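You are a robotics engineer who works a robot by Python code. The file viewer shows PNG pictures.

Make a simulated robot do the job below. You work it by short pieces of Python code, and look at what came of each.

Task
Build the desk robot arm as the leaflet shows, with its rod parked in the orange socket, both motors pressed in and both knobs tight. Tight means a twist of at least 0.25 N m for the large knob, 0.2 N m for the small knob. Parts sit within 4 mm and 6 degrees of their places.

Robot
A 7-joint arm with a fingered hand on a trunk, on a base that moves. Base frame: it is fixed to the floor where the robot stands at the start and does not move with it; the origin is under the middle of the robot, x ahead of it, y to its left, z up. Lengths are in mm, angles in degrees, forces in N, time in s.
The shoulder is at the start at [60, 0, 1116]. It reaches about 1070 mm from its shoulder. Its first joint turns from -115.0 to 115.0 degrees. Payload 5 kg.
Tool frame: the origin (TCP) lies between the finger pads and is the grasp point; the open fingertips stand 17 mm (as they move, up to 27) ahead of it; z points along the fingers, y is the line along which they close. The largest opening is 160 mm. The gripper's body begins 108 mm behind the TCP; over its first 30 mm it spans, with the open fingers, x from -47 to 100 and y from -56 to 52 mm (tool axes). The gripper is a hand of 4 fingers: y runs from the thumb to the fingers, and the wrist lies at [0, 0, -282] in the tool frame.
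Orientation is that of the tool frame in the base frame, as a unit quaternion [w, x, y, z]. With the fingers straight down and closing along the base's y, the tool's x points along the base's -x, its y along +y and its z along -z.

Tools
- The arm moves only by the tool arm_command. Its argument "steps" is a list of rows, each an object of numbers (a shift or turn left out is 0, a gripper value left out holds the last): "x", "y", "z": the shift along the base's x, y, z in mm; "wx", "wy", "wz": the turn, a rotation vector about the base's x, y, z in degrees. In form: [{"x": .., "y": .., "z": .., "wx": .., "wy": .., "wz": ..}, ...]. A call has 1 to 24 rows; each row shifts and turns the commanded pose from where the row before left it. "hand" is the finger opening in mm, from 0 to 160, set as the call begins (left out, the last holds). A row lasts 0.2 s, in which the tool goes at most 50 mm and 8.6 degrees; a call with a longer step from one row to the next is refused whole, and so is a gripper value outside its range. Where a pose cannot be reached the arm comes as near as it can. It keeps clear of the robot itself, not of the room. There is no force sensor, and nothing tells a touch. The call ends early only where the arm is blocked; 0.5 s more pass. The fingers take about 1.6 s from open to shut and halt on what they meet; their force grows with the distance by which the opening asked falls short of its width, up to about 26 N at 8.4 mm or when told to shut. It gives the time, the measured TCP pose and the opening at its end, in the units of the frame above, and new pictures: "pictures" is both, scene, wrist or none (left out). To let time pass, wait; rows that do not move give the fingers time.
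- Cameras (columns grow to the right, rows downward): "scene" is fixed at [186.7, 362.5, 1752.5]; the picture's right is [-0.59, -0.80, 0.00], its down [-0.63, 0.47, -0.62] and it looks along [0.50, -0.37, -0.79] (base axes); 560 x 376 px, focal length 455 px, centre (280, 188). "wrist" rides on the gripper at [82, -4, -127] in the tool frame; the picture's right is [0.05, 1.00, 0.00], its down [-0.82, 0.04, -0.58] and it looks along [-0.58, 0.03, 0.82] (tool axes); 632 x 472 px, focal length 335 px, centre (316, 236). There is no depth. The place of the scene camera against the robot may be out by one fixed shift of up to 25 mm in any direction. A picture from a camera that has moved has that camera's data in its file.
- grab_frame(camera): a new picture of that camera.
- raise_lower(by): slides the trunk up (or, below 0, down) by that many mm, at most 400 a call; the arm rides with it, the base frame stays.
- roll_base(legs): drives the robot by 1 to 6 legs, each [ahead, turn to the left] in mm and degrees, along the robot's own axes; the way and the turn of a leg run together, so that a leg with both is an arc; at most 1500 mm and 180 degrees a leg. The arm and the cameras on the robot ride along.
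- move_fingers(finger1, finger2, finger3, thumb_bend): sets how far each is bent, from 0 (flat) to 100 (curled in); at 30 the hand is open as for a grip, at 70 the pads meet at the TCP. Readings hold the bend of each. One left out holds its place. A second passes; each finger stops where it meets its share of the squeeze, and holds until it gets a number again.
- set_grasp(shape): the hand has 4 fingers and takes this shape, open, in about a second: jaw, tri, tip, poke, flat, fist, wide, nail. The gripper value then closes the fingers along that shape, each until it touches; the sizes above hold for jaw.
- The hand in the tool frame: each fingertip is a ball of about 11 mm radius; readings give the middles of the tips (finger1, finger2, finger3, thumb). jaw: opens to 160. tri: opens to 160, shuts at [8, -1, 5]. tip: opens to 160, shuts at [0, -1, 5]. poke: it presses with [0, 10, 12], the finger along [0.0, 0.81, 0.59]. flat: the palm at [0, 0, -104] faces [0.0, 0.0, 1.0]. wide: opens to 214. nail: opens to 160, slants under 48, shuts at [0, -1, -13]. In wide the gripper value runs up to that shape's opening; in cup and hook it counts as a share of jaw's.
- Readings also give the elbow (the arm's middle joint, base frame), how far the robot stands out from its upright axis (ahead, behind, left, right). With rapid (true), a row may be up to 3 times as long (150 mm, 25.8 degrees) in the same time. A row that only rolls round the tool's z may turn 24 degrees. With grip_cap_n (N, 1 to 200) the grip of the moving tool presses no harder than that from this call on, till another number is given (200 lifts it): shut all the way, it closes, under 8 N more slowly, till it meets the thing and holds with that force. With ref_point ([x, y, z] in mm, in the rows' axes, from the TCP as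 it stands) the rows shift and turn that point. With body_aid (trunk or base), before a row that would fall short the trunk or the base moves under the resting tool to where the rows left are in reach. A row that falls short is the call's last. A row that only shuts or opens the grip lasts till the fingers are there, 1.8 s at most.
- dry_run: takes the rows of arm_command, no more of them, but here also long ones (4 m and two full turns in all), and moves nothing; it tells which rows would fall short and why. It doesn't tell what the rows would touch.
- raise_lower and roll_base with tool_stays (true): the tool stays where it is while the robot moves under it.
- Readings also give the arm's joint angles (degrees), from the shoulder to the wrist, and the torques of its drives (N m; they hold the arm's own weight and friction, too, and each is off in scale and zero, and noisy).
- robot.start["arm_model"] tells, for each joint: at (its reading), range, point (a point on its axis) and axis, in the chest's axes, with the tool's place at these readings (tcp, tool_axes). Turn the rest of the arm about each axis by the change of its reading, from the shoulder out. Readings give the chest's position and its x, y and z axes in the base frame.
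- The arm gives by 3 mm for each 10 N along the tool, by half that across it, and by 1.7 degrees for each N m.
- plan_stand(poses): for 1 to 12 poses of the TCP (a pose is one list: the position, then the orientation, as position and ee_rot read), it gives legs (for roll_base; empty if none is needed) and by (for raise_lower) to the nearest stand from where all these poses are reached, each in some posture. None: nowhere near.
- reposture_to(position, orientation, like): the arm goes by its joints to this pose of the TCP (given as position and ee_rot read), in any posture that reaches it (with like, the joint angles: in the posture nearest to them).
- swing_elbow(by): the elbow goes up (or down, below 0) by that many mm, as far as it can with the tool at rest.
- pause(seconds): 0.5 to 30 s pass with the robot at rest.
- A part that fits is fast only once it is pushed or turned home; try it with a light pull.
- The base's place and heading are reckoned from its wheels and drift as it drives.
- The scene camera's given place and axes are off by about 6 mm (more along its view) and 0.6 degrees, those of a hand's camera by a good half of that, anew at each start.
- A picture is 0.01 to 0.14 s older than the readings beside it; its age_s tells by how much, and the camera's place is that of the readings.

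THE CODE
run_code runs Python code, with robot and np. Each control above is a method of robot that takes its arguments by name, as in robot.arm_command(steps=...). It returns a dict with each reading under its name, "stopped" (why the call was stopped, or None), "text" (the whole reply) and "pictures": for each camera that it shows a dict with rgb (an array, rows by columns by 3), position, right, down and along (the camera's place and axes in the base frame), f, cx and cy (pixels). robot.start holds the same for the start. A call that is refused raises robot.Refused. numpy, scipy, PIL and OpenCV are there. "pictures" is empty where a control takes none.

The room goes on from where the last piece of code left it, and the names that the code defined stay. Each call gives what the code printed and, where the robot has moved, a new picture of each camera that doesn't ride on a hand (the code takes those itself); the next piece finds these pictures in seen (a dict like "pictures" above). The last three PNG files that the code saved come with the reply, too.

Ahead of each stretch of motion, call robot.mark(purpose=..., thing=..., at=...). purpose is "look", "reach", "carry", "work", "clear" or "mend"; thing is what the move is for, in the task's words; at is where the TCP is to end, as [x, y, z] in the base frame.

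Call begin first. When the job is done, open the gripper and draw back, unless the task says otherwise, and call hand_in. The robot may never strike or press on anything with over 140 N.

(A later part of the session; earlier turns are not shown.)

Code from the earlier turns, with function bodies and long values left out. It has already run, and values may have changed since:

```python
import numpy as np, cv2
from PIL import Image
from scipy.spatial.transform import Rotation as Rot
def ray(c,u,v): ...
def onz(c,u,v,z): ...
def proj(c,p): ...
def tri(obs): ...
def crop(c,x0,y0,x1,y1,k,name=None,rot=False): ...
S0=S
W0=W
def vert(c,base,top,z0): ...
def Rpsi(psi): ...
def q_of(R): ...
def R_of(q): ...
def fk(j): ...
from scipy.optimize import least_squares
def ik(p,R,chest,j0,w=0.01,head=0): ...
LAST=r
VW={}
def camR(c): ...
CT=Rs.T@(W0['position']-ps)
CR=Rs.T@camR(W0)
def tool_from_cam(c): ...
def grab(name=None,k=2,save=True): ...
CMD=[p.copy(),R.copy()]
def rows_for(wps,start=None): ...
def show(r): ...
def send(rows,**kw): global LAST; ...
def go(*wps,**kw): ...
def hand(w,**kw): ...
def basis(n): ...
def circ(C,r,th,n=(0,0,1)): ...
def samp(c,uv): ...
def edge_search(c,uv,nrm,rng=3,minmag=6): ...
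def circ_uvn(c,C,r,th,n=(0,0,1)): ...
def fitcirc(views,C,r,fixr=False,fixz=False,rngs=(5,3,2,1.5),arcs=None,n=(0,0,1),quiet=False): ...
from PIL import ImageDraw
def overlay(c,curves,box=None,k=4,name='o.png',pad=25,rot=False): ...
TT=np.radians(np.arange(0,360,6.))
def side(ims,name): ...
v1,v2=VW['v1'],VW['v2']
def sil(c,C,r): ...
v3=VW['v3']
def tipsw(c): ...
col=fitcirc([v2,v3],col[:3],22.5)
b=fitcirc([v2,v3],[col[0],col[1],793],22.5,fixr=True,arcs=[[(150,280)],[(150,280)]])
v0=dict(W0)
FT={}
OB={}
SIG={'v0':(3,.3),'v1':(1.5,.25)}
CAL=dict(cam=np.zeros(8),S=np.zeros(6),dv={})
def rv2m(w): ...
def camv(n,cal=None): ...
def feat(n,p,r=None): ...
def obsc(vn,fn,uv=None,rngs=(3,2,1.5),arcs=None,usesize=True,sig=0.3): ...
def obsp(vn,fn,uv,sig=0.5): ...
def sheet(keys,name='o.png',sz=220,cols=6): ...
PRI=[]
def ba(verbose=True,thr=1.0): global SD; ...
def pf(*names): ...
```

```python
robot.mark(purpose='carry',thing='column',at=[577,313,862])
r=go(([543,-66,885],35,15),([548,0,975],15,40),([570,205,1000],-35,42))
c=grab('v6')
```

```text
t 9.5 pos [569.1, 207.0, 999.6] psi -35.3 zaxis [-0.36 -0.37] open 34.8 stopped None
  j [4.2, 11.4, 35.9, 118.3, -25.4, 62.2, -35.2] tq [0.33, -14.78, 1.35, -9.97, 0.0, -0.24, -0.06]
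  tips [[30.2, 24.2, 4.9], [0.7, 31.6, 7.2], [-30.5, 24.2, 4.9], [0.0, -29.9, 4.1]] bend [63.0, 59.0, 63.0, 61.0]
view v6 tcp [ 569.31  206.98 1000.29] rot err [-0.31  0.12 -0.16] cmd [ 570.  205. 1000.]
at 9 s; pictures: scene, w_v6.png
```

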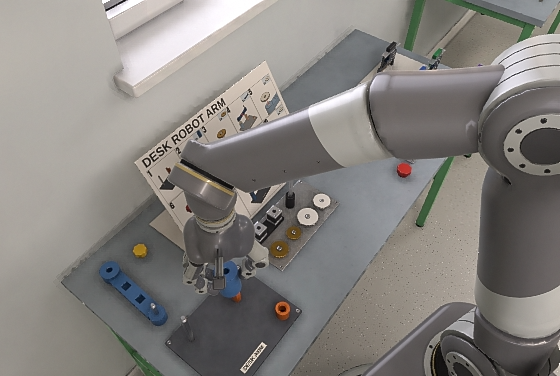

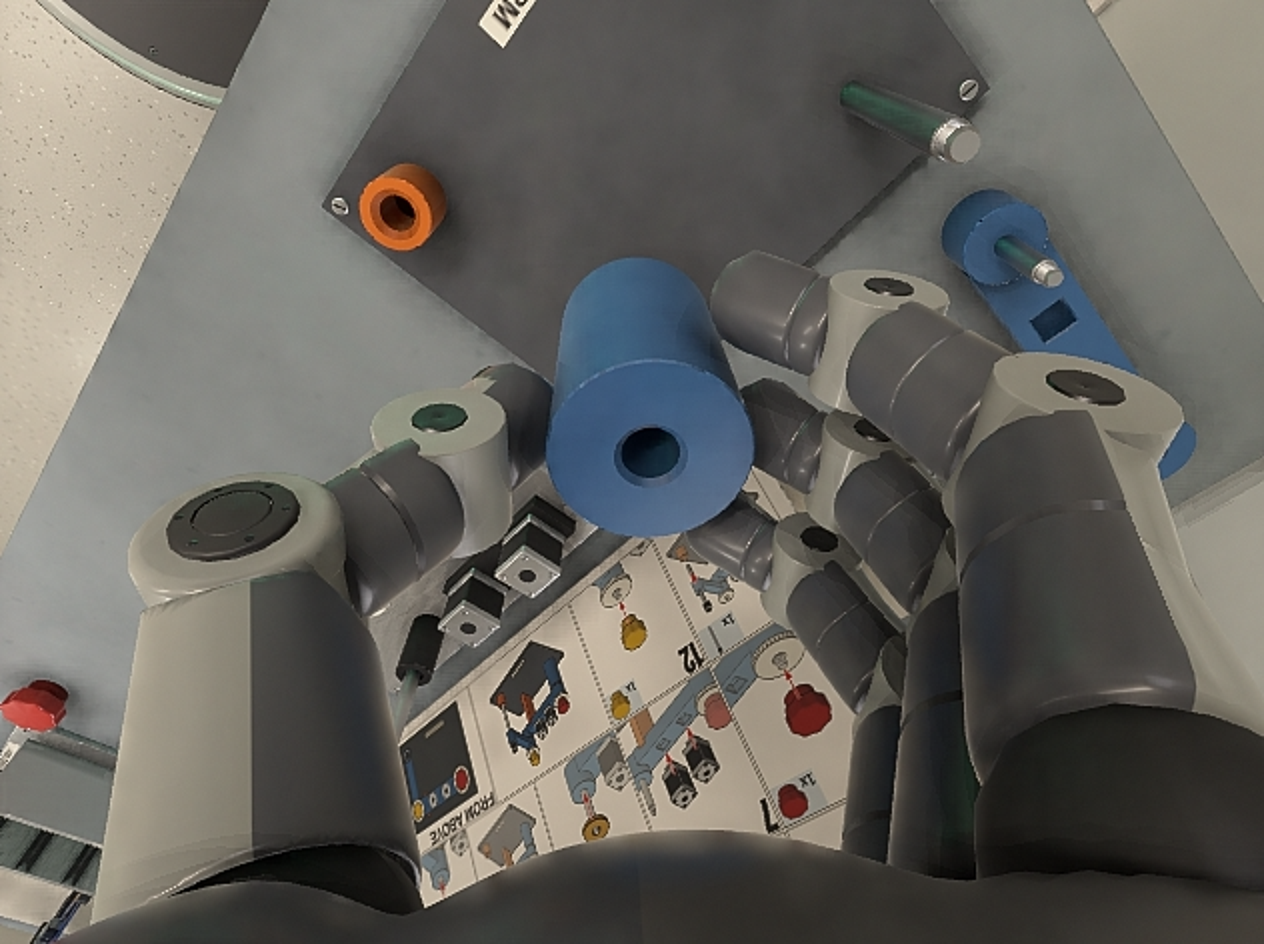

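```python
r=go(([574,262,995],-75,42))
c=grab('v7')
```

```text
t 11.0 pos [573.2, 263.8, 994.5] psi -75.0 zaxis [-0.14 -0.18] open 35.2 stopped None
  j [-5.0, 16.3, 33.4, 113.2, -28.1, 62.9, 12.0] tq [0.62, -17.54, 2.53, -9.88, 0.02, -0.33, -0.05]
  tips [[30.2, 24.2, 4.9], [0.7, 31.6, 7.2], [-30.5, 24.2, 4.9], [0.0, -29.9, 4.1]] bend [63.0, 60.0, 63.0, 61.0]
view v7 tcp [573.97 262.17 995.64] rot err [-0.04  0.03 -0.11] cmd [574. 262. 995.]
at 11 s; pictures: scene, w_v7.png
```

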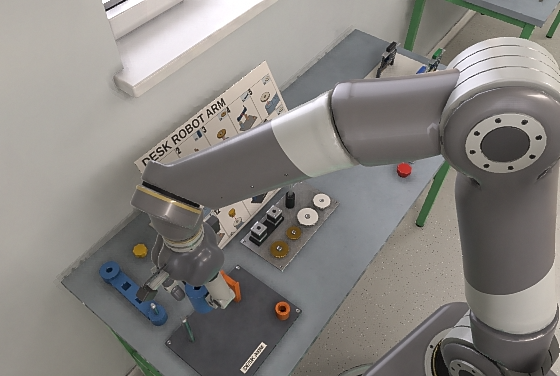

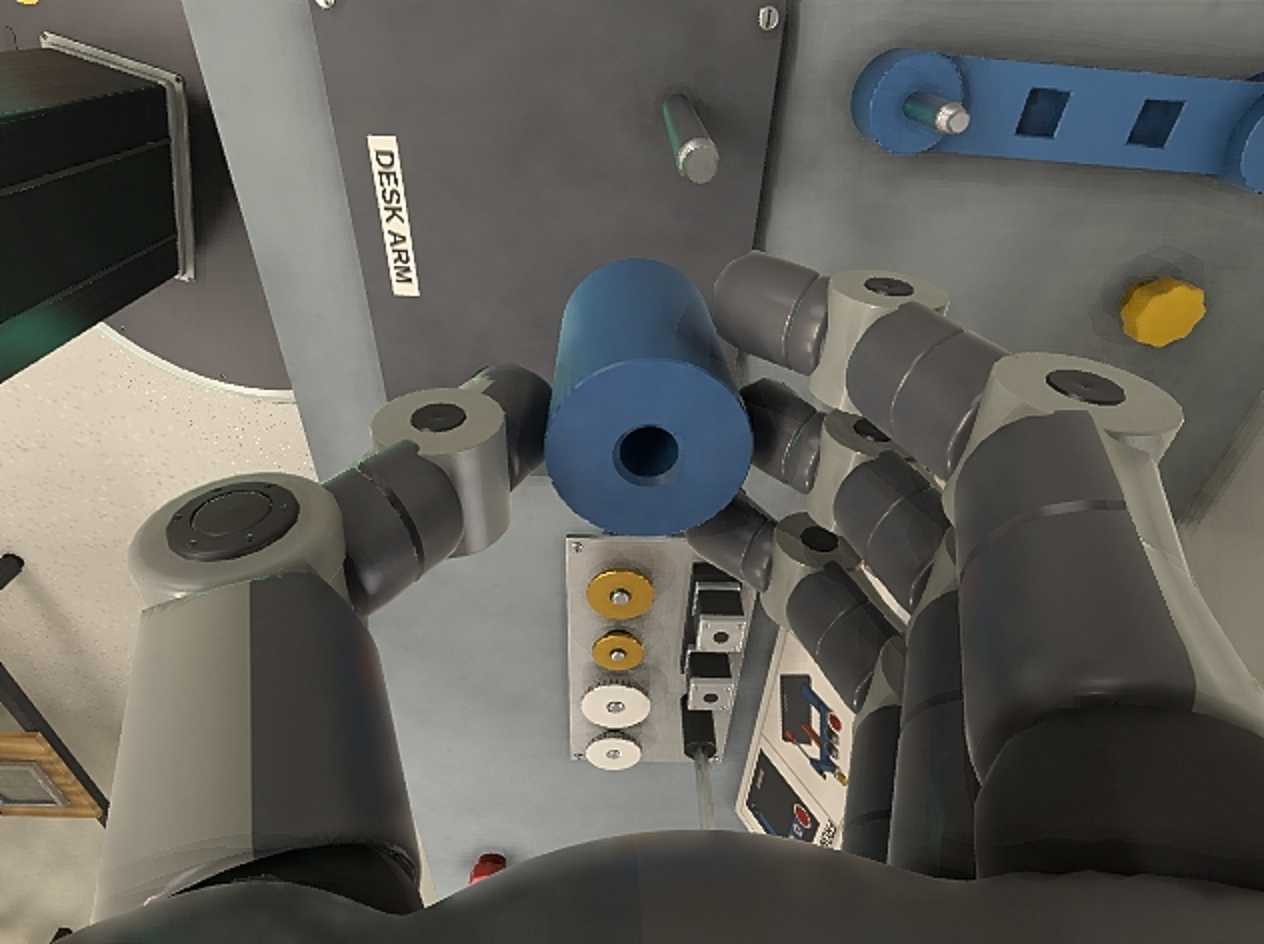

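```python
v6,v7=VW['v6'],VW['v7']
side([crop(v6,410,30,510,100,8),crop(v7,315,35,385,105,8)],'a.png')
side([crop(v6,460,85,550,155,8),crop(v7,420,15,500,85,8)],'b.png')
crop(v7,270,260,390,395,8,'c.png')
```

```text
at 11 s; pictures: a.png, b.png, c.png
```

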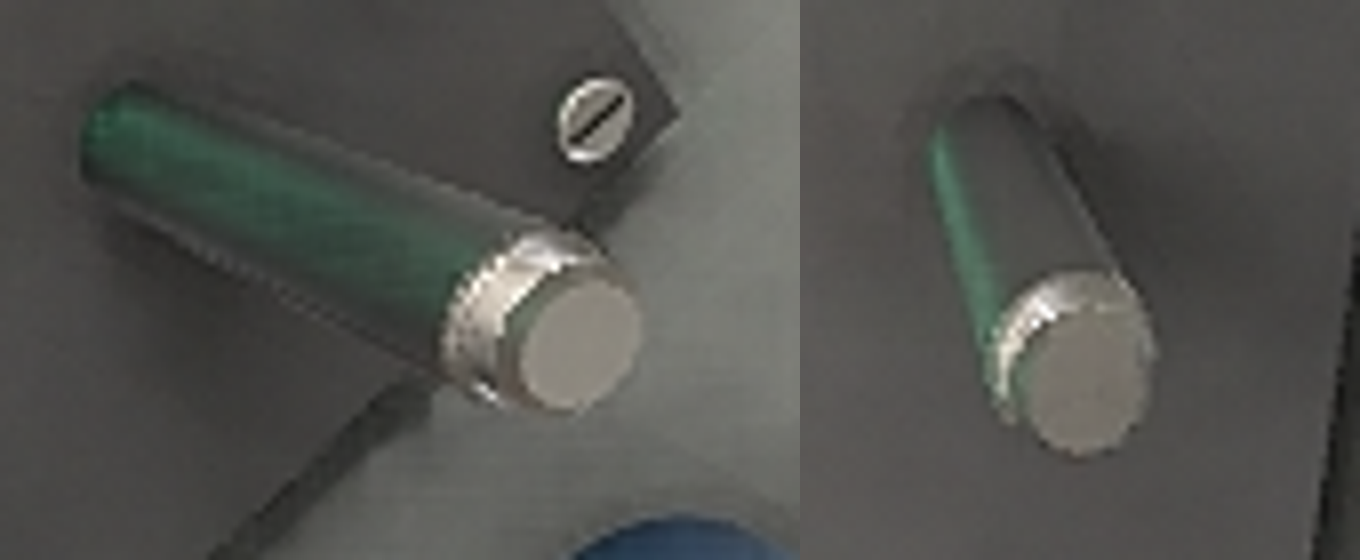

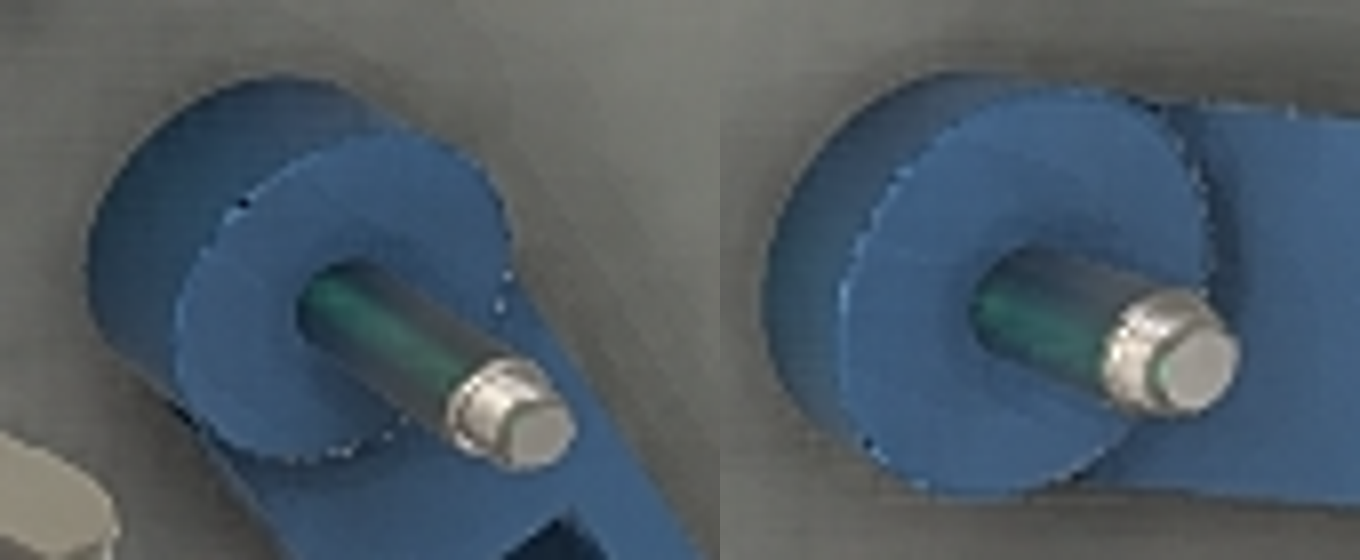

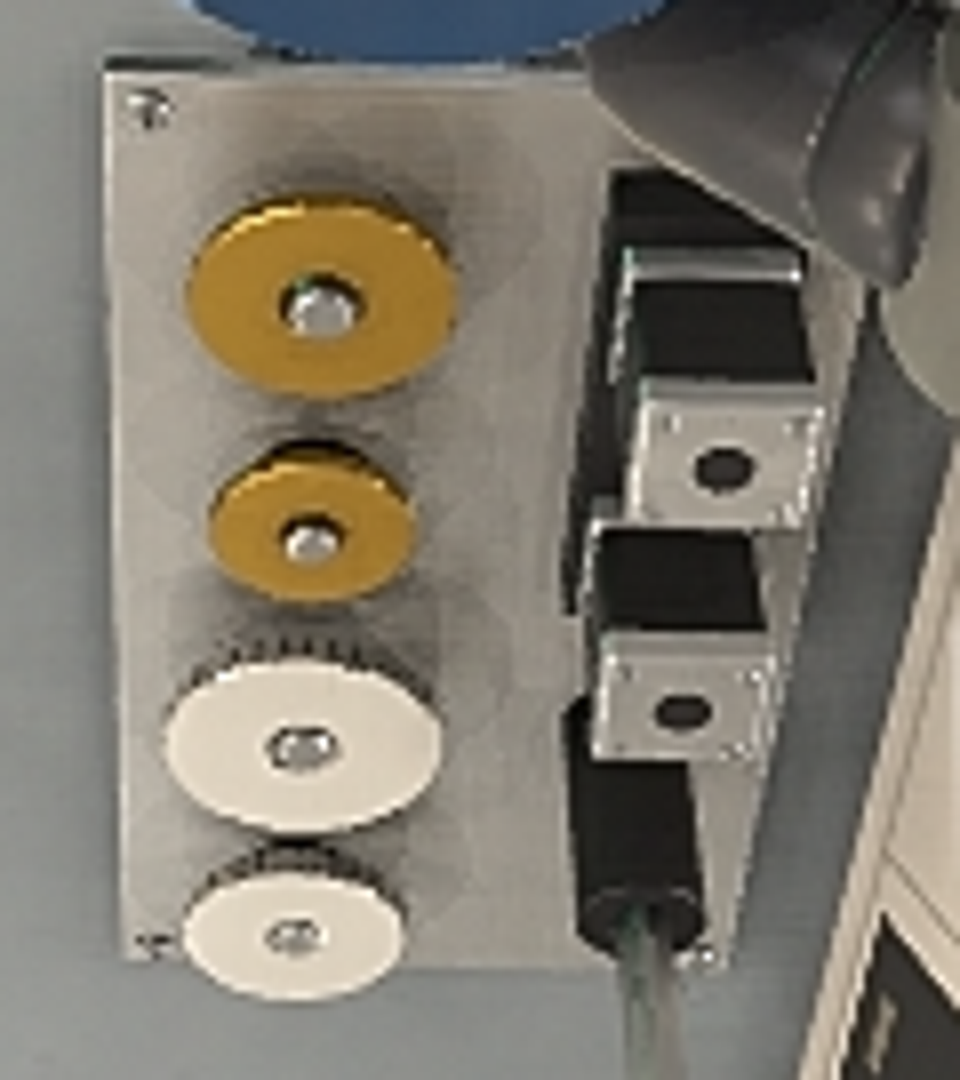

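```python
feat('boltT',[577,313,920],4.2);feat('p1',[595,350,806],4.5);feat('p2',[497,98,806],4.5);feat('p3',[660,147,806],4.5);feat('sock',[514,126,834],15)
feat('pinT',[665,346,868],3.3);feat('hubP',[665,346,828],18)
new=[]
def oc(v,f,uv=None,**k): obsc(v,f,uv,**k);new.append((v,f))
def op(v,f,uv,**k): obsp(v,f,uv,**k);new.append((v,f))
op('v6','boltT',(410+580/8,30+343/8),sig=.3);op('v7','boltT',(315+286/8,35+388/8),sig=.3)
op('v6','p1',(410+596/8,30+120/8),sig=.3);oc('v7','p1',(384.5,8.5),usesize=False,rngs=(2,1.5))
oc('v6','p2',(169.5,103),usesize=False,rngs=(2,1.5));oc('v6','sock',(198.5,106.5),rngs=(2,1.5))
op('v3','p3',(803/2,688/2));op('v4','p3',(829/2,777/2))
op('v6','pinT',(460+541/8,85+435/8),sig=.3);op('v7','pinT',(420+481/8,15+363/8),sig=.3)
oc('v6','hubP',(460+345/8,85+296/8));oc('v7','hubP',(420+305/8,15+290/8))
for f,uv in [('bL',(323,300)),('bS',(312,528)),('wL',(302,745)),('wS',(295,935))]: oc('v7',f,(270+uv[0]/8,260+uv[1]/8),rngs=(1.5,1))
for f,uv in [('m1',(723,468)),('m2',(683,711)),('t3',(148,107)),('t1',(155,941))]: op('v7',f,(270+uv[0]/8,260+uv[1]/8),sig=.35)
oc('v6','m1',(527/2,576/2),usesize=False,rngs=(1.5,1));oc('v6','m2',(468/2,628/2),usesize=False,rngs=(1.5,1))
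oc('v4','colT',(315.5,227));oc('v4','bL',(346,338),rngs=(2,1));oc('v4','bS',(277.5,320.5),rngs=(2,1));op('v4','t1',(148/2,443/2));op('v4','t3',(789/2,628/2));oc('v4','m2',(244,404),usesize=False,rngs=(1.5,1))
op('S','p1',(80+533/6,230+673/6));op('S','p2',(80+1306/6,230+484/6));op('S','p3',(80+946/6,230+225/6));op('S','boltT',(80+617/6,230+526/6));op('S','sock',(80+1215/6,230+472/6));op('S','pinT',(80+437/6,230+450/6))
sheet(new,cols=9,sz=160)
ba();pf()
```

```text
cost 46.7 nobs 73 cam [-0.1  -1.92 -0.12 -0.22 -0.22 -0.05  0.    0.  ] +- [1.14 0.95 2.44 0.14 0.13 0.16 0.1  1.  ]
S [13.78  2.54 -3.21  0.01  0.07 -0.56]
  v0 [ 2.97 -0.89  1.23 -0.02 -0.1  -0.05]
  v1 [-0.63  0.91  0.7   0.04 -0.03 -0.16]
  v2 [ 0.17 -0.2  -0.16 -0.14 -0.01  0.05]
  v3 [-0.45  0.37 -0.04  0.11 -0.01 -0.  ]
  v4 [ 0.17 -0.33  0.17  0.03  0.01  0.03]
  v6 [ 0.36 -0.09 -0.07  0.04  0.03 -0.06]
  v7 [-0.29  0.17 -0.    0.   -0.05  0.04]
colT [542.17 -68.82 866.72  21.9 ] +- [0.8  0.91 2.6  0.15]
t1 [ 665.31 -167.7   803.      4.  ] +- [ 0.98  0.83  2.71 20.  ]
t2 [ 775.39 -137.31  803.17    4.  ] +- [ 1.6   0.97  3.13 20.  ]
t3 [602.64  57.36 803.12   4.  ] +- [ 0.65  0.77  2.63 20.  ]
wS [ 686.03 -134.15  817.79   21.9 ] +- [0.88 0.79 2.7  0.2 ]
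wL [669.46 -74.8  817.88  25.87] +- [0.76 0.78 2.67 0.25]
bS [653.64 -18.65 815.53  18.03] +- [0.64 0.7  2.63 0.15]
bL [638.29  35.84 815.65  21.99] +- [0.6  0.69 2.61 0.17]
m1 [698.04  52.87 848.08   4.5 ] +- [ 0.55  0.61  2.6  20.  ]
m2 [714.28  -4.87 847.94   4.5 ] +- [ 0.6   0.64  2.61 20.  ]
k3 [ 803.99 -387.17  805.56    4.  ] +- [ 2.77  1.56  3.68 20.  ]
k4 [ 648.57 -431.28  802.97    4.  ] +- [ 1.87  1.68  3.43 20.  ]
foreA [ 872. -390.  822.   14.] +- None
foreB [ 846. -277.  828.   12.] +- None
boltT [577.48 309.31 923.9    4.2 ] +- [ 0.83  0.84  2.92 20.  ]
p1 [600.77 350.17 809.48   4.5 ] +- [ 1.02  0.94  3.48 20.  ]
p2 [494.62  94.53 809.82   4.5 ] +- [ 0.87  1.81  4.24 20.  ]
p3 [659.94 140.27 809.21   4.5 ] +- [ 0.95  1.12  2.77 20.  ]
sock [510.23 123.95 832.97  15.04] +- [0.85 1.73 4.46 0.3 ]
pinT [664.1  341.33 869.49   3.3 ] +- [ 1.09  0.87  3.15 20.  ]
hubP [663.56 340.71 827.73  17.73] +- [1.15 0.86 3.36 0.22]
at 11 s; pictures: o.png
```

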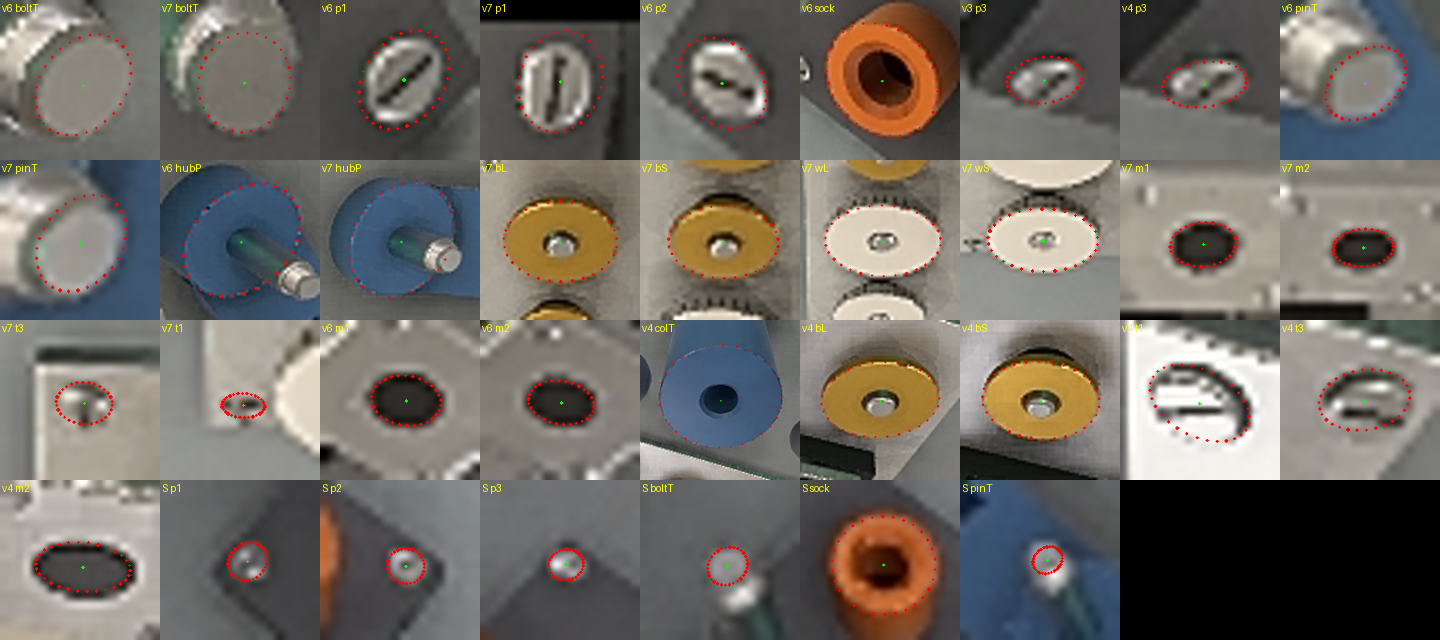

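```python
def camt(n):
    o=dict(VW[n]);o['position']=CT+CAL['cam'][:3];Rc=rv2m(CAL['cam'][3:6])@CR;o['right'],o['down'],o['along']=Rc.T;o['f']=VW[n]['f']*(1+CAL['cam'][6]/100);return o
b=fitcirc([camv('v2'),camv('v3'),camv('v4')],[542,-69,799],21.9,fixr=True,arcs=[[(140,290)]]*3)
def fitmodel(c,model,x0,sig,rngs=(5,3,2,1.5),quiet=False,minmag=6):
    # model(x)-> list of 3D polylines (N,3)
    x=np.array(x0,float);x00=x.copy();cs=c if isinstance(c,list) else [c]
    def mods(x):
        m=model(x); return m if isinstance(c,list) else [m]
    for rng in rngs:
        E=[]
        for cc,m in zip(cs,mods(x)):
            for P in m:
                uv=proj(cc,P);t=np.gradient(uv,axis=0);t/=np.linalg.norm(t,axis=1)[:,None];nr=np.stack([t[:,1],-t[:,0]],1)
                e,ok=edge_search(cc,uv,nr,rng,minmag);E.append((e,ok,nr))
        def f(x):
            Ps=[(cc,P) for cc,m in zip(cs,mods(x)) for P in m]
            return np.r_[np.concatenate([((proj(cc,P)-e)*nr).sum(1)[ok] for (cc,P),(e,ok,nr) in zip(Ps,E)]),0.5*(x-x00)/sig]
        s=least_squares(f,x,loss='cauchy',f_scale=0.5);x=s.x
    if not quiet: print('fit',x,'med %.2f n %d'%(np.median(abs(s.fun)),len(s.fun)))
    return x
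def arc(a,b,st=3): return np.radians(np.arange(a,b+.01,st))
LCOL=FT['colT'][2]-b[2];print(LCOL)
def colmodel(x):
    n=np.array([np.tan(np.radians(x[3])),np.tan(np.radians(x[4])),1]);n/=np.linalg.norm(n);T=x[:3];B=T+n*LCOL
    return [circ(T,21.9,arc(0,357),n),circ(B,21.9,arc(-72,72,2),n)]
for v in ('v4','v5','v6','v7'):
    c=camt(v);x=fitmodel(c,colmodel,[0,{'v4':-1,'v5':5}.get(v,2),-12,0,0],np.array([9,9,9,9,9.]))
    n=np.array([np.tan(np.radians(x[3])),np.tan(np.radians(x[4])),1]);print(v,'bottom',x[:3]+n/np.linalg.norm(n)*LCOL)
overlay(c,colmodel(x),k=6)
c4=camv('v4');print(c4['R'].T@(FT['colT'][:3]-c4['p']))
```

```text
circle [542.6  -68.55 797.3   21.9 ] med res 0.09 n 148
69.42068876924827
fit [  2.77  -1.34 -10.85  -0.33  -0.25] med 0.11 n 180
v4 bottom [ 2.38 -1.64 58.56]
fit [  2.79   6.28 -12.08  -0.25  -4.31] med 0.11 n 171
v5 bottom [ 2.48  1.06 57.14]
fit [  3.37   2.51 -10.78  -2.22  -1.83] med 0.12 n 176
v6 bottom [ 0.68  0.3  58.55]
fit [  3.48   2.22 -10.64  -2.61  -1.61] med 0.19 n 179
v7 bottom [ 0.32  0.27 58.68]
[  2.98  -1.48 -11.29]
at 11 s; pictures: o.png
```

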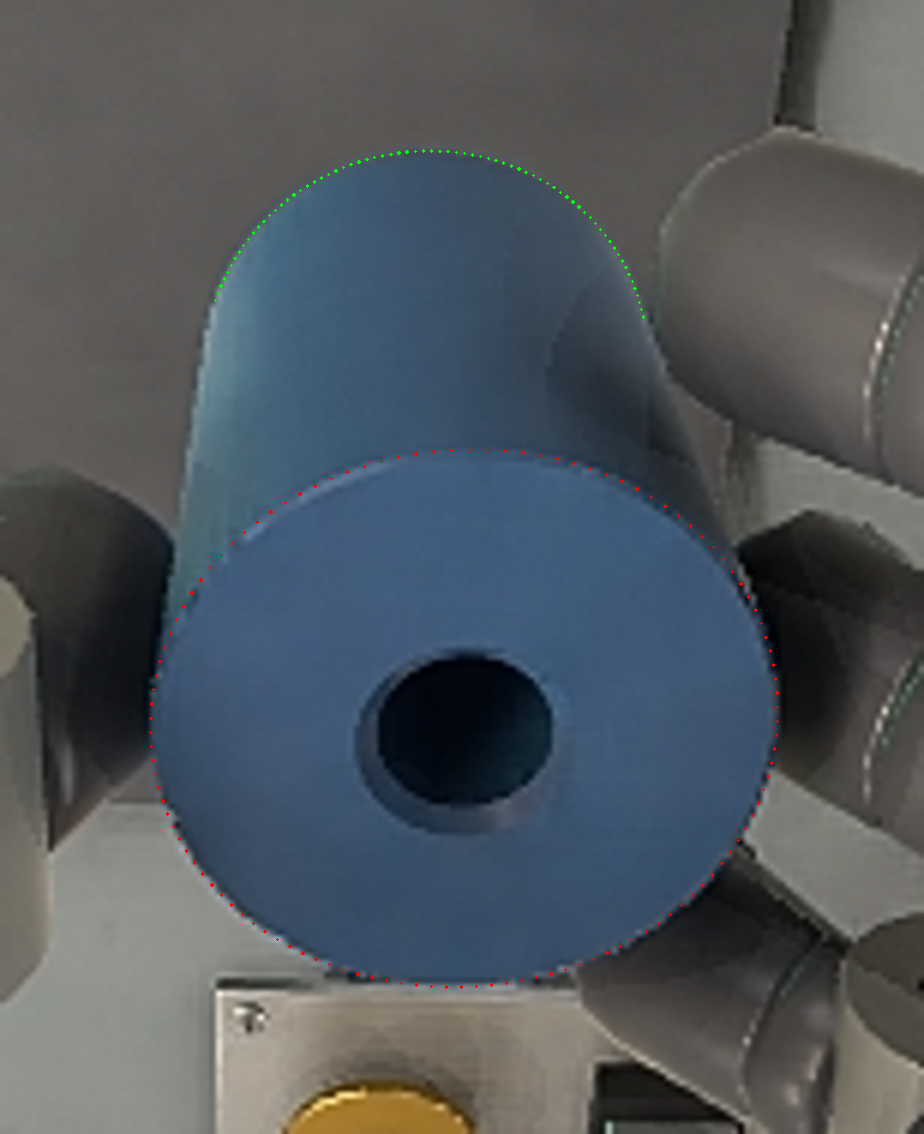

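```python
def align(n_tool,psi):
    R=Rpsi(psi);n=R@(np.array(n_tool)/np.linalg.norm(n_tool));ax=np.cross(n,[0,0,-1]);s=np.linalg.norm(ax)
    return (Rot.from_rotvec(ax/s*np.arcsin(s)).as_matrix() if s>1e-9 else np.eye(3))@R
def nvec(a,b): n=np.array([np.tan(np.radians(a)),np.tan(np.radians(b)),1]);return n/np.linalg.norm(n)
BOLT=FT['boltT'][:3].copy()
n=nvec(x[3]+.2,x[4]+.15);Bt=x[:3]+nvec(x[3],x[4])*LCOL
R=align(n,-90);p=np.array([BOLT[0],BOLT[1],930])-R@Bt
r=go((p+[0,-8,5],R,30),(p,R,10))
c=grab('v8')
x=fitmodel(camt('v8'),colmodel,x,np.array([9,9,9,9,9.]))
c8=camv('v8');print('top',c8['p']+c8['R']@x[:3],'bottom',c8['p']+c8['R']@(x[:3]+nvec(x[3],x[4])*LCOL))
overlay(c8,[circ([BOLT[0],BOLT[1],z],6,TT) for z in (808,840)]+[FT['p1'][:3]],box=[240,0,440,160],k=6)
```

```text
t 12.0 pos [575.4, 308.8, 987.7] psi -90.0 zaxis [1.46 2.59] open 35.2 stopped None
  j [-11.0, 18.7, 31.4, 110.9, -27.2, 59.3, 32.0] tq [0.32, -17.94, 2.1, -10.37, 0.04, -0.41, 0.02]
  tips [[30.2, 24.2, 4.9], [0.7, 31.6, 7.2], [-30.5, 24.2, 4.9], [0.0, -29.9, 4.1]] bend [63.0, 60.0, 63.0, 61.0]
view v8 tcp [575.01 309.15 988.49] rot err [ 0.02 -0.08 -0.11] cmd [575.71 306.53 988.59]
fit [  3.44   2.18 -10.46  -2.78  -1.57] med 0.16 n 192
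top [576.91 312.14 999.14] bottom [576.88 311.71 929.72]
at 12 s; pictures: scene, w_v8.png, o.png
```

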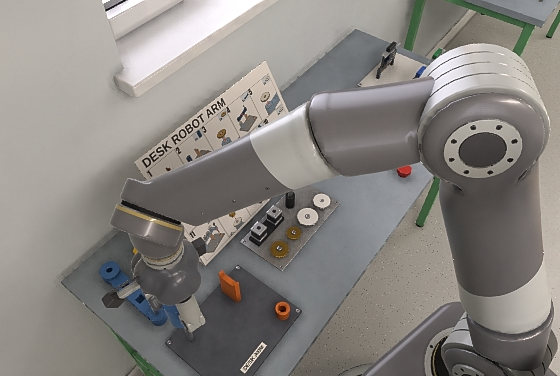

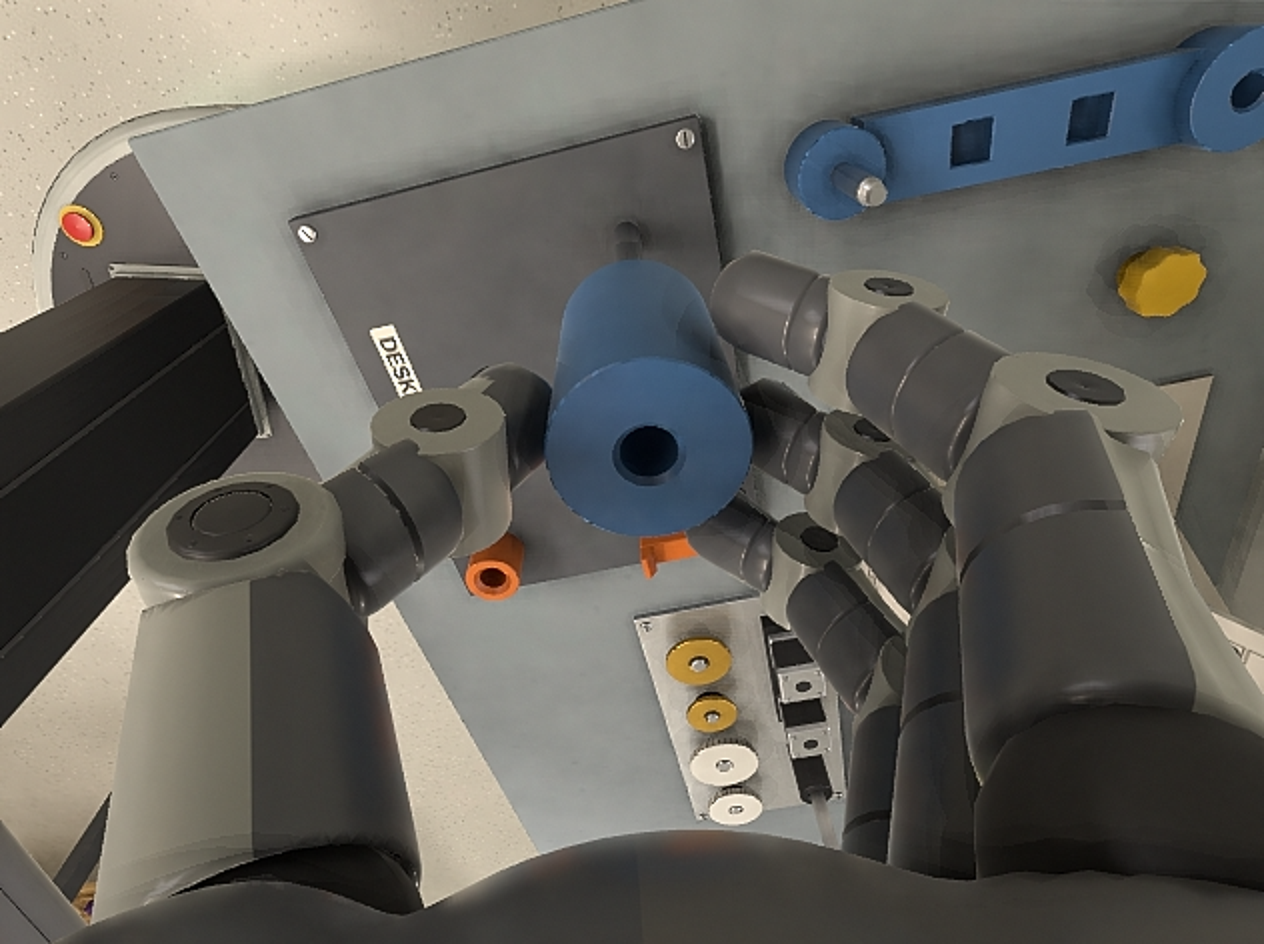

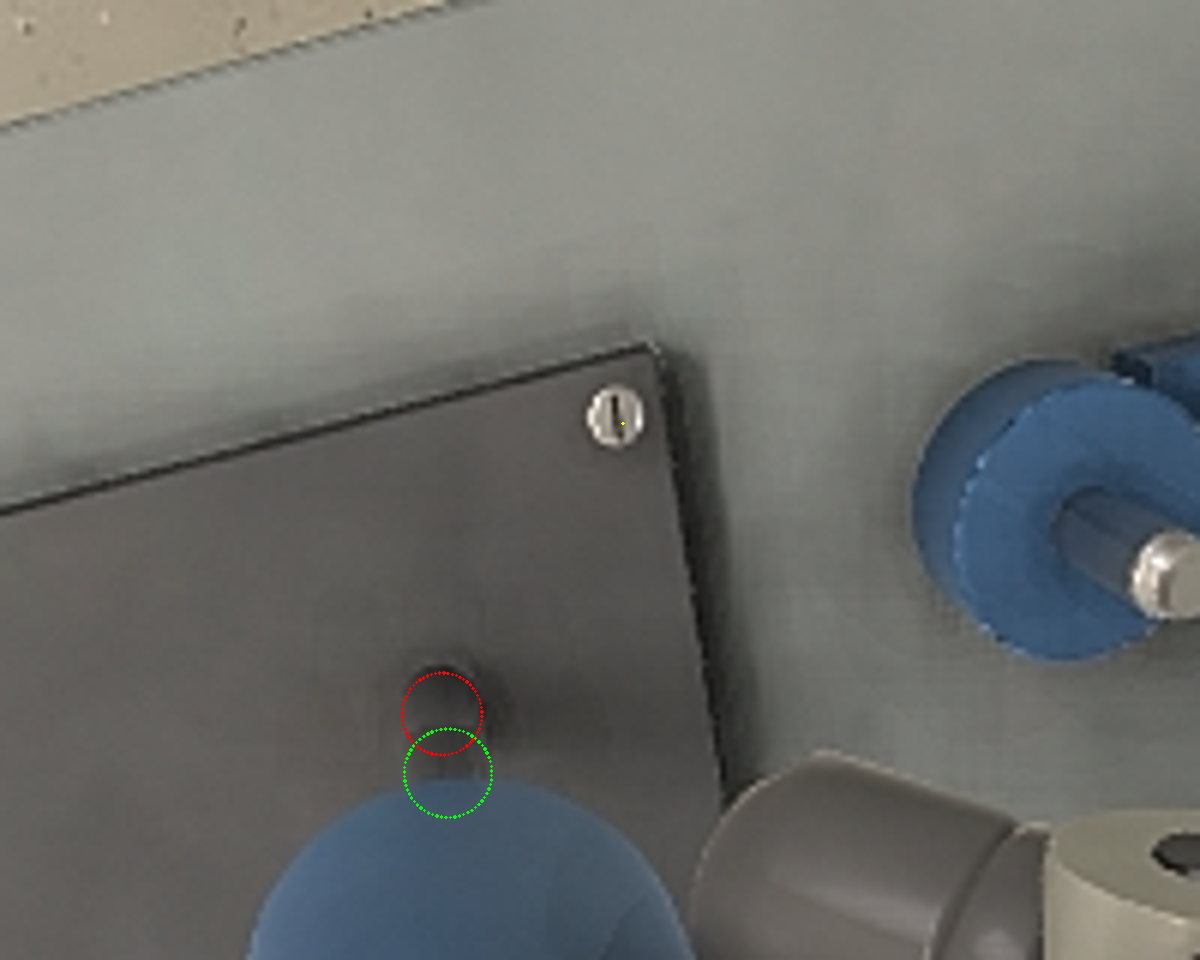

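```python
RD={'v2':(539.0,-159.7,1004.0),'v3':(541.9,-63.6,904.1),'v4':(540.2,-65.8,855.9),'v6':(569.1,207.0,999.6),'v7':(573.2,263.8,994.5),'v8':(575.4,308.8,987.7)}
dP=np.array([-.5,1.2,0]);dR=rv2m([-.08,.03,-.14])
CMD[0]=CMD[0]+dP;CMD[1]=dR@CMD[1]
def fuse(c,free=True):
    pc,Rc=tool_from_cam(c);ps=[pc,c['rd'][0]]+([c['cmd'][0]]*2 if free else []);Rr=[Rc,c['rd'][1]]+([c['cmd'][1]]*2 if free else [])
    c['p']=np.mean(ps,0);c['R']=Rot.from_matrix(np.array(Rr)).mean().as_matrix()
for v,rd in RD.items():
    c=VW[v];c['cmd']=(c['cmd'][0]+dP,dR@c['cmd'][1]);c['rd']=(np.array(rd),tool_from_cam(c)[1]);fuse(c);CAL['dv'].pop(v,None)
def grab(name,k=2,save=True,free=True):
    c=dict(robot.grab_frame(camera='wrist')['pictures']['wrist'])
    c['tips']=np.array(LAST['fingertips']);c['j']=np.array(LAST['joint angles']);c['cmd']=(CMD[0].copy(),CMD[1].copy());c['rd']=(np.array(LAST['position']),R_of(LAST['ee_rot']))
    fuse(c,free);VW[name]=c
    if not free: SIG[name]=(.7,.15)
    if save: Image.fromarray(c['rgb']).resize((632*k,472*k),Image.BICUBIC).save('w_%s.png'%name)
    pc,Rc=tool_from_cam(c)
    print('view',name,'cam-cmd',pc-CMD[0],'rd-cmd',c['rd'][0]-CMD[0],'rot',np.degrees(Rot.from_matrix(Rc@CMD[1].T).as_rotvec()),'cmd',CMD[0])
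    return c
for f in ('p1','p2','p3'): FT[f][3]=4.0
FT['m1'][3]=FT['m2'][3]=4.8
feat('p4',[436,303,809],4)
PRI[:]=[lambda F:np.array([F['p1'][2]-F['p2'][2],F['p1'][2]-F['p3'][2],F['p1'][2]-F['p4'][2],F['t1'][2]-F['t2'][2],F['t1'][2]-F['t3'][2]])/.15,
        lambda F:(F['p1'][:2]+F['p2'][:2]-F['p3'][:2]-F['p4'][:2])/.2]
new=[]
oc('v8','p1',(342.5,69.5),usesize=False,rngs=(1.5,1));oc('v8','p4',(153.5,117),usesize=False,rngs=(1.5,1));oc('v8','sock',(246.5,289),rngs=(2,1))
oc('v7','p1',(384.5,8.5),usesize=False,rngs=(1.5,1));oc('v6','p2',(169.5,103),usesize=False,rngs=(1.5,1))
for f in ('bL','bS','wL','wS','hubP'): oc('v8',f,rngs=(2.5,1.5,1))
oc('v8','m1',(804/2,686/2),usesize=False,rngs=(1.5,1));oc('v8','m2',(811/2,744/2),usesize=False,rngs=(1.5,1));op('v8','t3',(646/2,626/2))
sheet(new,cols=7,sz=160)
ba();pf('boltT','p1','p2','p3','p4','sock','bL')
c8=camv('v8');x=fitmodel(camt('v8'),colmodel,x,np.array([9,9,9,9,9.]));print('tcp',c8['p'],'cmd',CMD[0],'top',c8['p']+c8['R']@x[:3],'bottom',c8['p']+c8['R']@(x[:3]+nvec(x[3],x[4])*LCOL))
```

```text
cost 53.8 nobs 84 cam [ 0.52 -2.03 -0.13 -0.17 -0.19 -0.06 -0.02  0.  ] +- [0.89 0.85 2.41 0.11 0.1  0.15 0.1  1.  ]
S [12.94  5.16 -3.4  -0.09  0.1  -0.58]
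boltT [577.18 310.23 920.93   4.2 ] +- [ 0.71  0.72  2.62 20.  ]
p1 [599.68 350.71 808.39   4.  ] +- [ 0.82  0.77  2.6  20.  ]
p2 [493.98  94.98 808.39   4.  ] +- [ 0.67  0.79  2.61 20.  ]
p3 [658.34 140.47 808.4    4.  ] +- [ 0.58  0.62  2.6  20.  ]
p4 [435.36 305.23 808.38   4.  ] +- [ 1.04  1.    2.61 20.  ]
sock [509.11 125.02 834.38  14.93] +- [0.62 0.9  2.81 0.2 ]
bL [637.46  36.39 814.4   22.1 ] +- [0.46 0.52 2.57 0.15]
fit [  4.12   1.99 -10.42  -2.74  -1.6 ] med 0.17 n 192
tcp [575.31 308.31 988.56] cmd [575.21 307.73 988.59] top [577.04 311.99 999.19] bottom [576.89 311.55 929.77]
at 12 s; pictures: o.png
```

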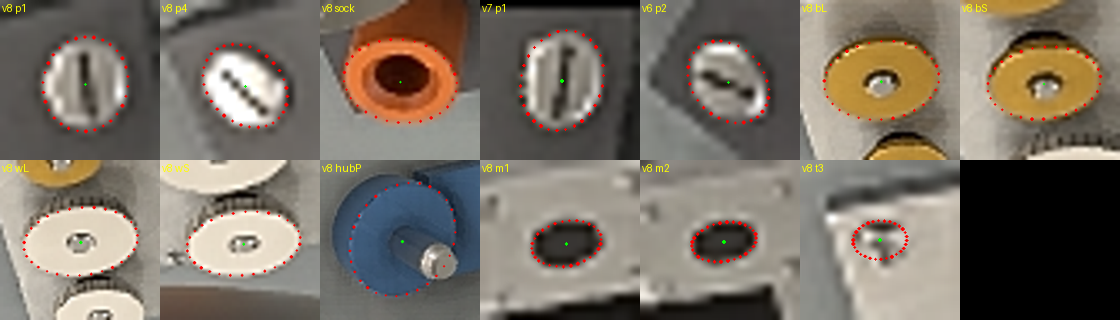

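```python
p=CMD[0]+[0.3,-1.3,0]
r=go((p+[0,0,-5],None,5),(p+[0,0,-29],None,4))
c=grab('v9',save=False)
x=fitmodel(camt('v9'),colmodel,x,np.array([9,9,9,9,9.]));c8=camv('v9');print('top',c8['p']+c8['R']@x[:3],'bottom',c8['p']+c8['R']@(x[:3]+nvec(x[3],x[4])*LCOL))
overlay(camt('v9'),colmodel(x),k=4)
```

```text
t 14.0 pos [575.6, 308.0, 958.5] psi -90.0 zaxis [1.46 2.59] open 35.2 stopped None
  j [-11.8, 21.0, 30.4, 112.7, -27.6, 54.7, 34.5] tq [-0.18, -19.34, 2.43, -9.36, -0.01, -0.27, 0.01]
  tips [[30.2, 24.2, 4.9], [0.7, 31.6, 7.2], [-30.5, 24.2, 4.9], [0.0, -29.9, 4.1]] bend [63.0, 60.0, 63.0, 61.0]
view v9 cam-cmd [-0.93  0.62  0.39] rd-cmd [ 0.09  1.57 -1.09] rot [ 0.18 -0.04  0.03] cmd [575.51 306.43 959.59]
fit [  3.96   1.91 -10.54  -2.12  -1.15] med 0.17 n 189
top [576.95 310.48 970.16] bottom [577.31 310.87 900.74]
at 14 s; pictures: scene, o.png
```

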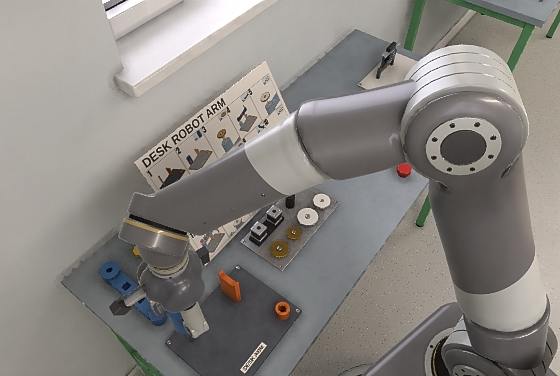

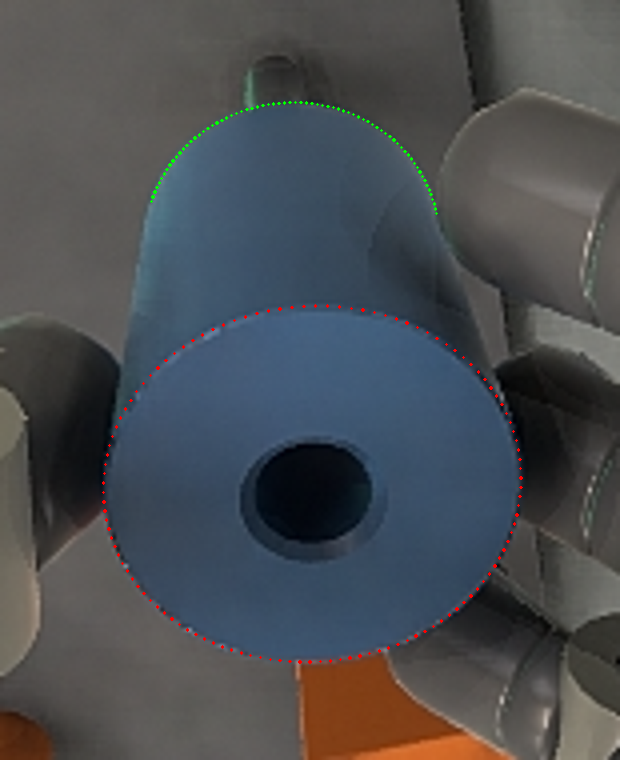

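```python
p=CMD[0]+[0.5,0.5,0]
r=go((p+[0,0,-18],None,9),(p+[0,0,-82],None,13),(p+[0,0,-94],None,4))
c=grab('v10')
x=fitmodel(camt('v10'),colmodel,x,np.array([9,9,9,9,9.]));c8=camv('v10');print('top',c8['p']+c8['R']@x[:3],'bottom',c8['p']+c8['R']@(x[:3]+nvec(x[3],x[4])*LCOL))
```

```text
t 16.6 pos [577.3, 306.9, 866.2] psi -89.9 zaxis [1.54 2.68] open 34.9 stopped None
  j [-16.3, 30.5, 25.4, 115.3, -30.7, 41.2, 43.8] tq [0.62, -21.83, 2.75, -7.8, -0.06, -0.42, 0.0]
  tips [[30.2, 24.2, 4.9], [0.7, 31.6, 7.2], [-30.5, 24.2, 4.9], [0.5, -31.3, 3.7]] bend [63.0, 60.0, 63.0, 61.0]
view v10 cam-cmd [ 0.08 -0.02 -0.34] rd-cmd [ 1.29 -0.03  0.61] rot [ 0.12 -0.02  0.08] cmd [576.01 306.93 865.59]
fit [  4.03   1.68 -10.42  -2.69  -1.52] med 0.16 n 175
top [577.77 310.5  876.27] bottom [577.69 310.21 806.85]
at 17 s; pictures: scene, w_v10.png
```

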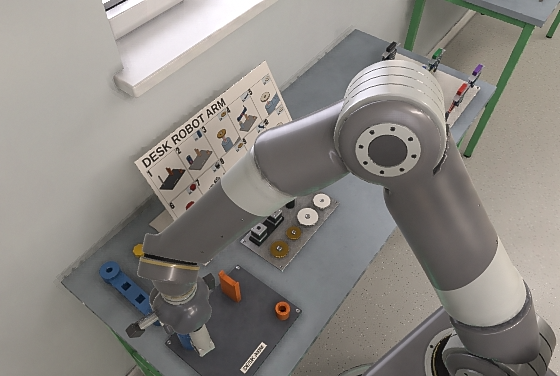

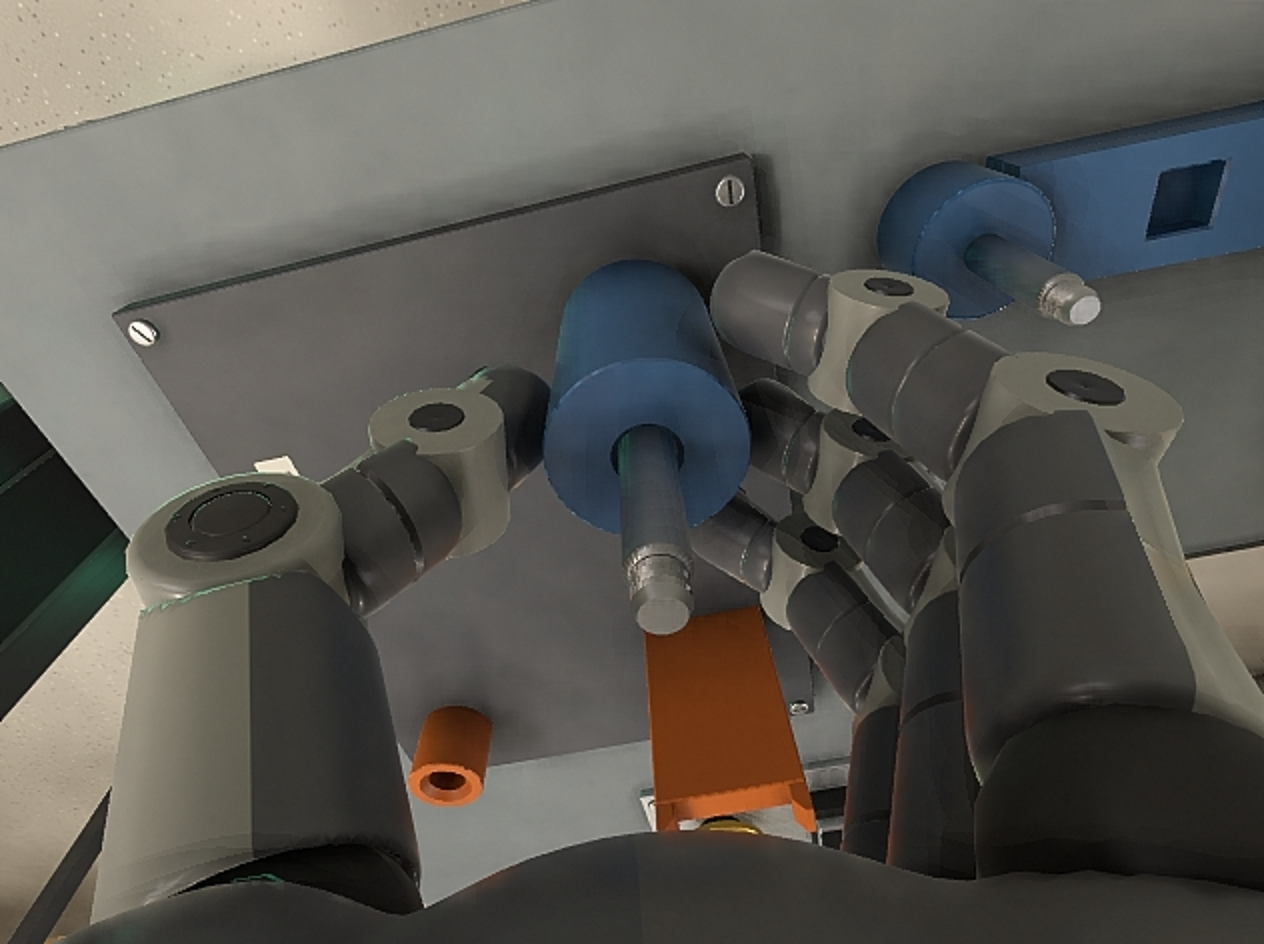

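```python
robot.mark(purpose='clear',thing='column',at=[576,305,950])
r=hand(62)
c=grab('v11',save=False)
x=fitmodel(camt('v11'),colmodel,x,np.array([9,9,9,9,9.]));c8=camv('v11');print('top',c8['p']+c8['R']@x[:3],'bottom',c8['p']+c8['R']@(x[:3]+nvec(x[3],x[4])*LCOL))
robot.mark(purpose='reach',thing='large brass washer',at=[637.5,36.4,821])
r=go(([576.5,308,905],None,25),([577,306,948],-98,45),([595,215,955],-140,35),([633,55,905],-209,35))
r=robot.set_grasp(shape='tip');LAST=r;show(r)
c=grab('v12')
```

```text
t 17.9 pos [577.3, 307.0, 866.0] psi -90.0 zaxis [1.46 2.59] open 60.5 stopped None
  j [-16.4, 30.5, 25.3, 115.3, -30.7, 41.2, 43.8] tq [0.29, -21.24, 2.63, -7.99, -0.09, -0.37, -0.03]
  tips [[31.1, 40.2, 6.2], [0.2, 41.1, 6.2], [-30.0, 41.1, 6.0], [0.5, -43.6, 4.0]] bend [55.0, 55.0, 55.0, 55.0]
view v11 cam-cmd [ 0.04  0.06 -0.43] rd-cmd [1.29 0.07 0.41] rot [ 0.12 -0.02  0.06] cmd [576.01 306.93 865.59]
fit [ 3.62  1.48 -9.92 -2.55 -1.4 ] med 0.21 n 180
top [577.57 310.16 875.68] bottom [577.62 310.01 806.26]
t 21.7 pos [632.4, 55.7, 903.5] psi 150.9 zaxis [0.25 0.05] open 61.0 stopped None
  j [-6.9, 20.1, 0.2, 120.8, -11.8, 45.1, 114.5] tq [-0.46, -19.28, -0.36, -7.93, -0.15, -0.29, -0.03]
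  tips [[31.1, 40.2, 6.2], [0.2, 41.1, 6.2], [-30.0, 41.1, 6.0], [0.5, -43.6, 4.0]] bend [55.0, 55.0, 55.0, 55.0]
t 22.6 pos [632.3, 56.1, 903.7] psi 151.1 zaxis [ 0.33 -0.09] open 159.5 stopped None
  j [-7.1, 20.0, 0.1, 120.9, -12.0, 45.1, 114.6] tq [0.13, -18.84, -0.52, -8.14, -0.1, -0.26, -0.06]
  tips [[30.8, 117.4, -9.1], [0.2, 90.1, 6.6], [-30.2, 119.2, -9.7], [0.1, -91.3, 5.2]] bend [9.0, 30.0, 6.0, 31.0]
view v12 cam-cmd [ 0.9  -0.1  -2.05] rd-cmd [-0.7  1.1 -1.3] rot [-0.17 -0.27  0.13] cmd [633.  55. 905.]
at 23 s; pictures: scene, w_v12.png
```

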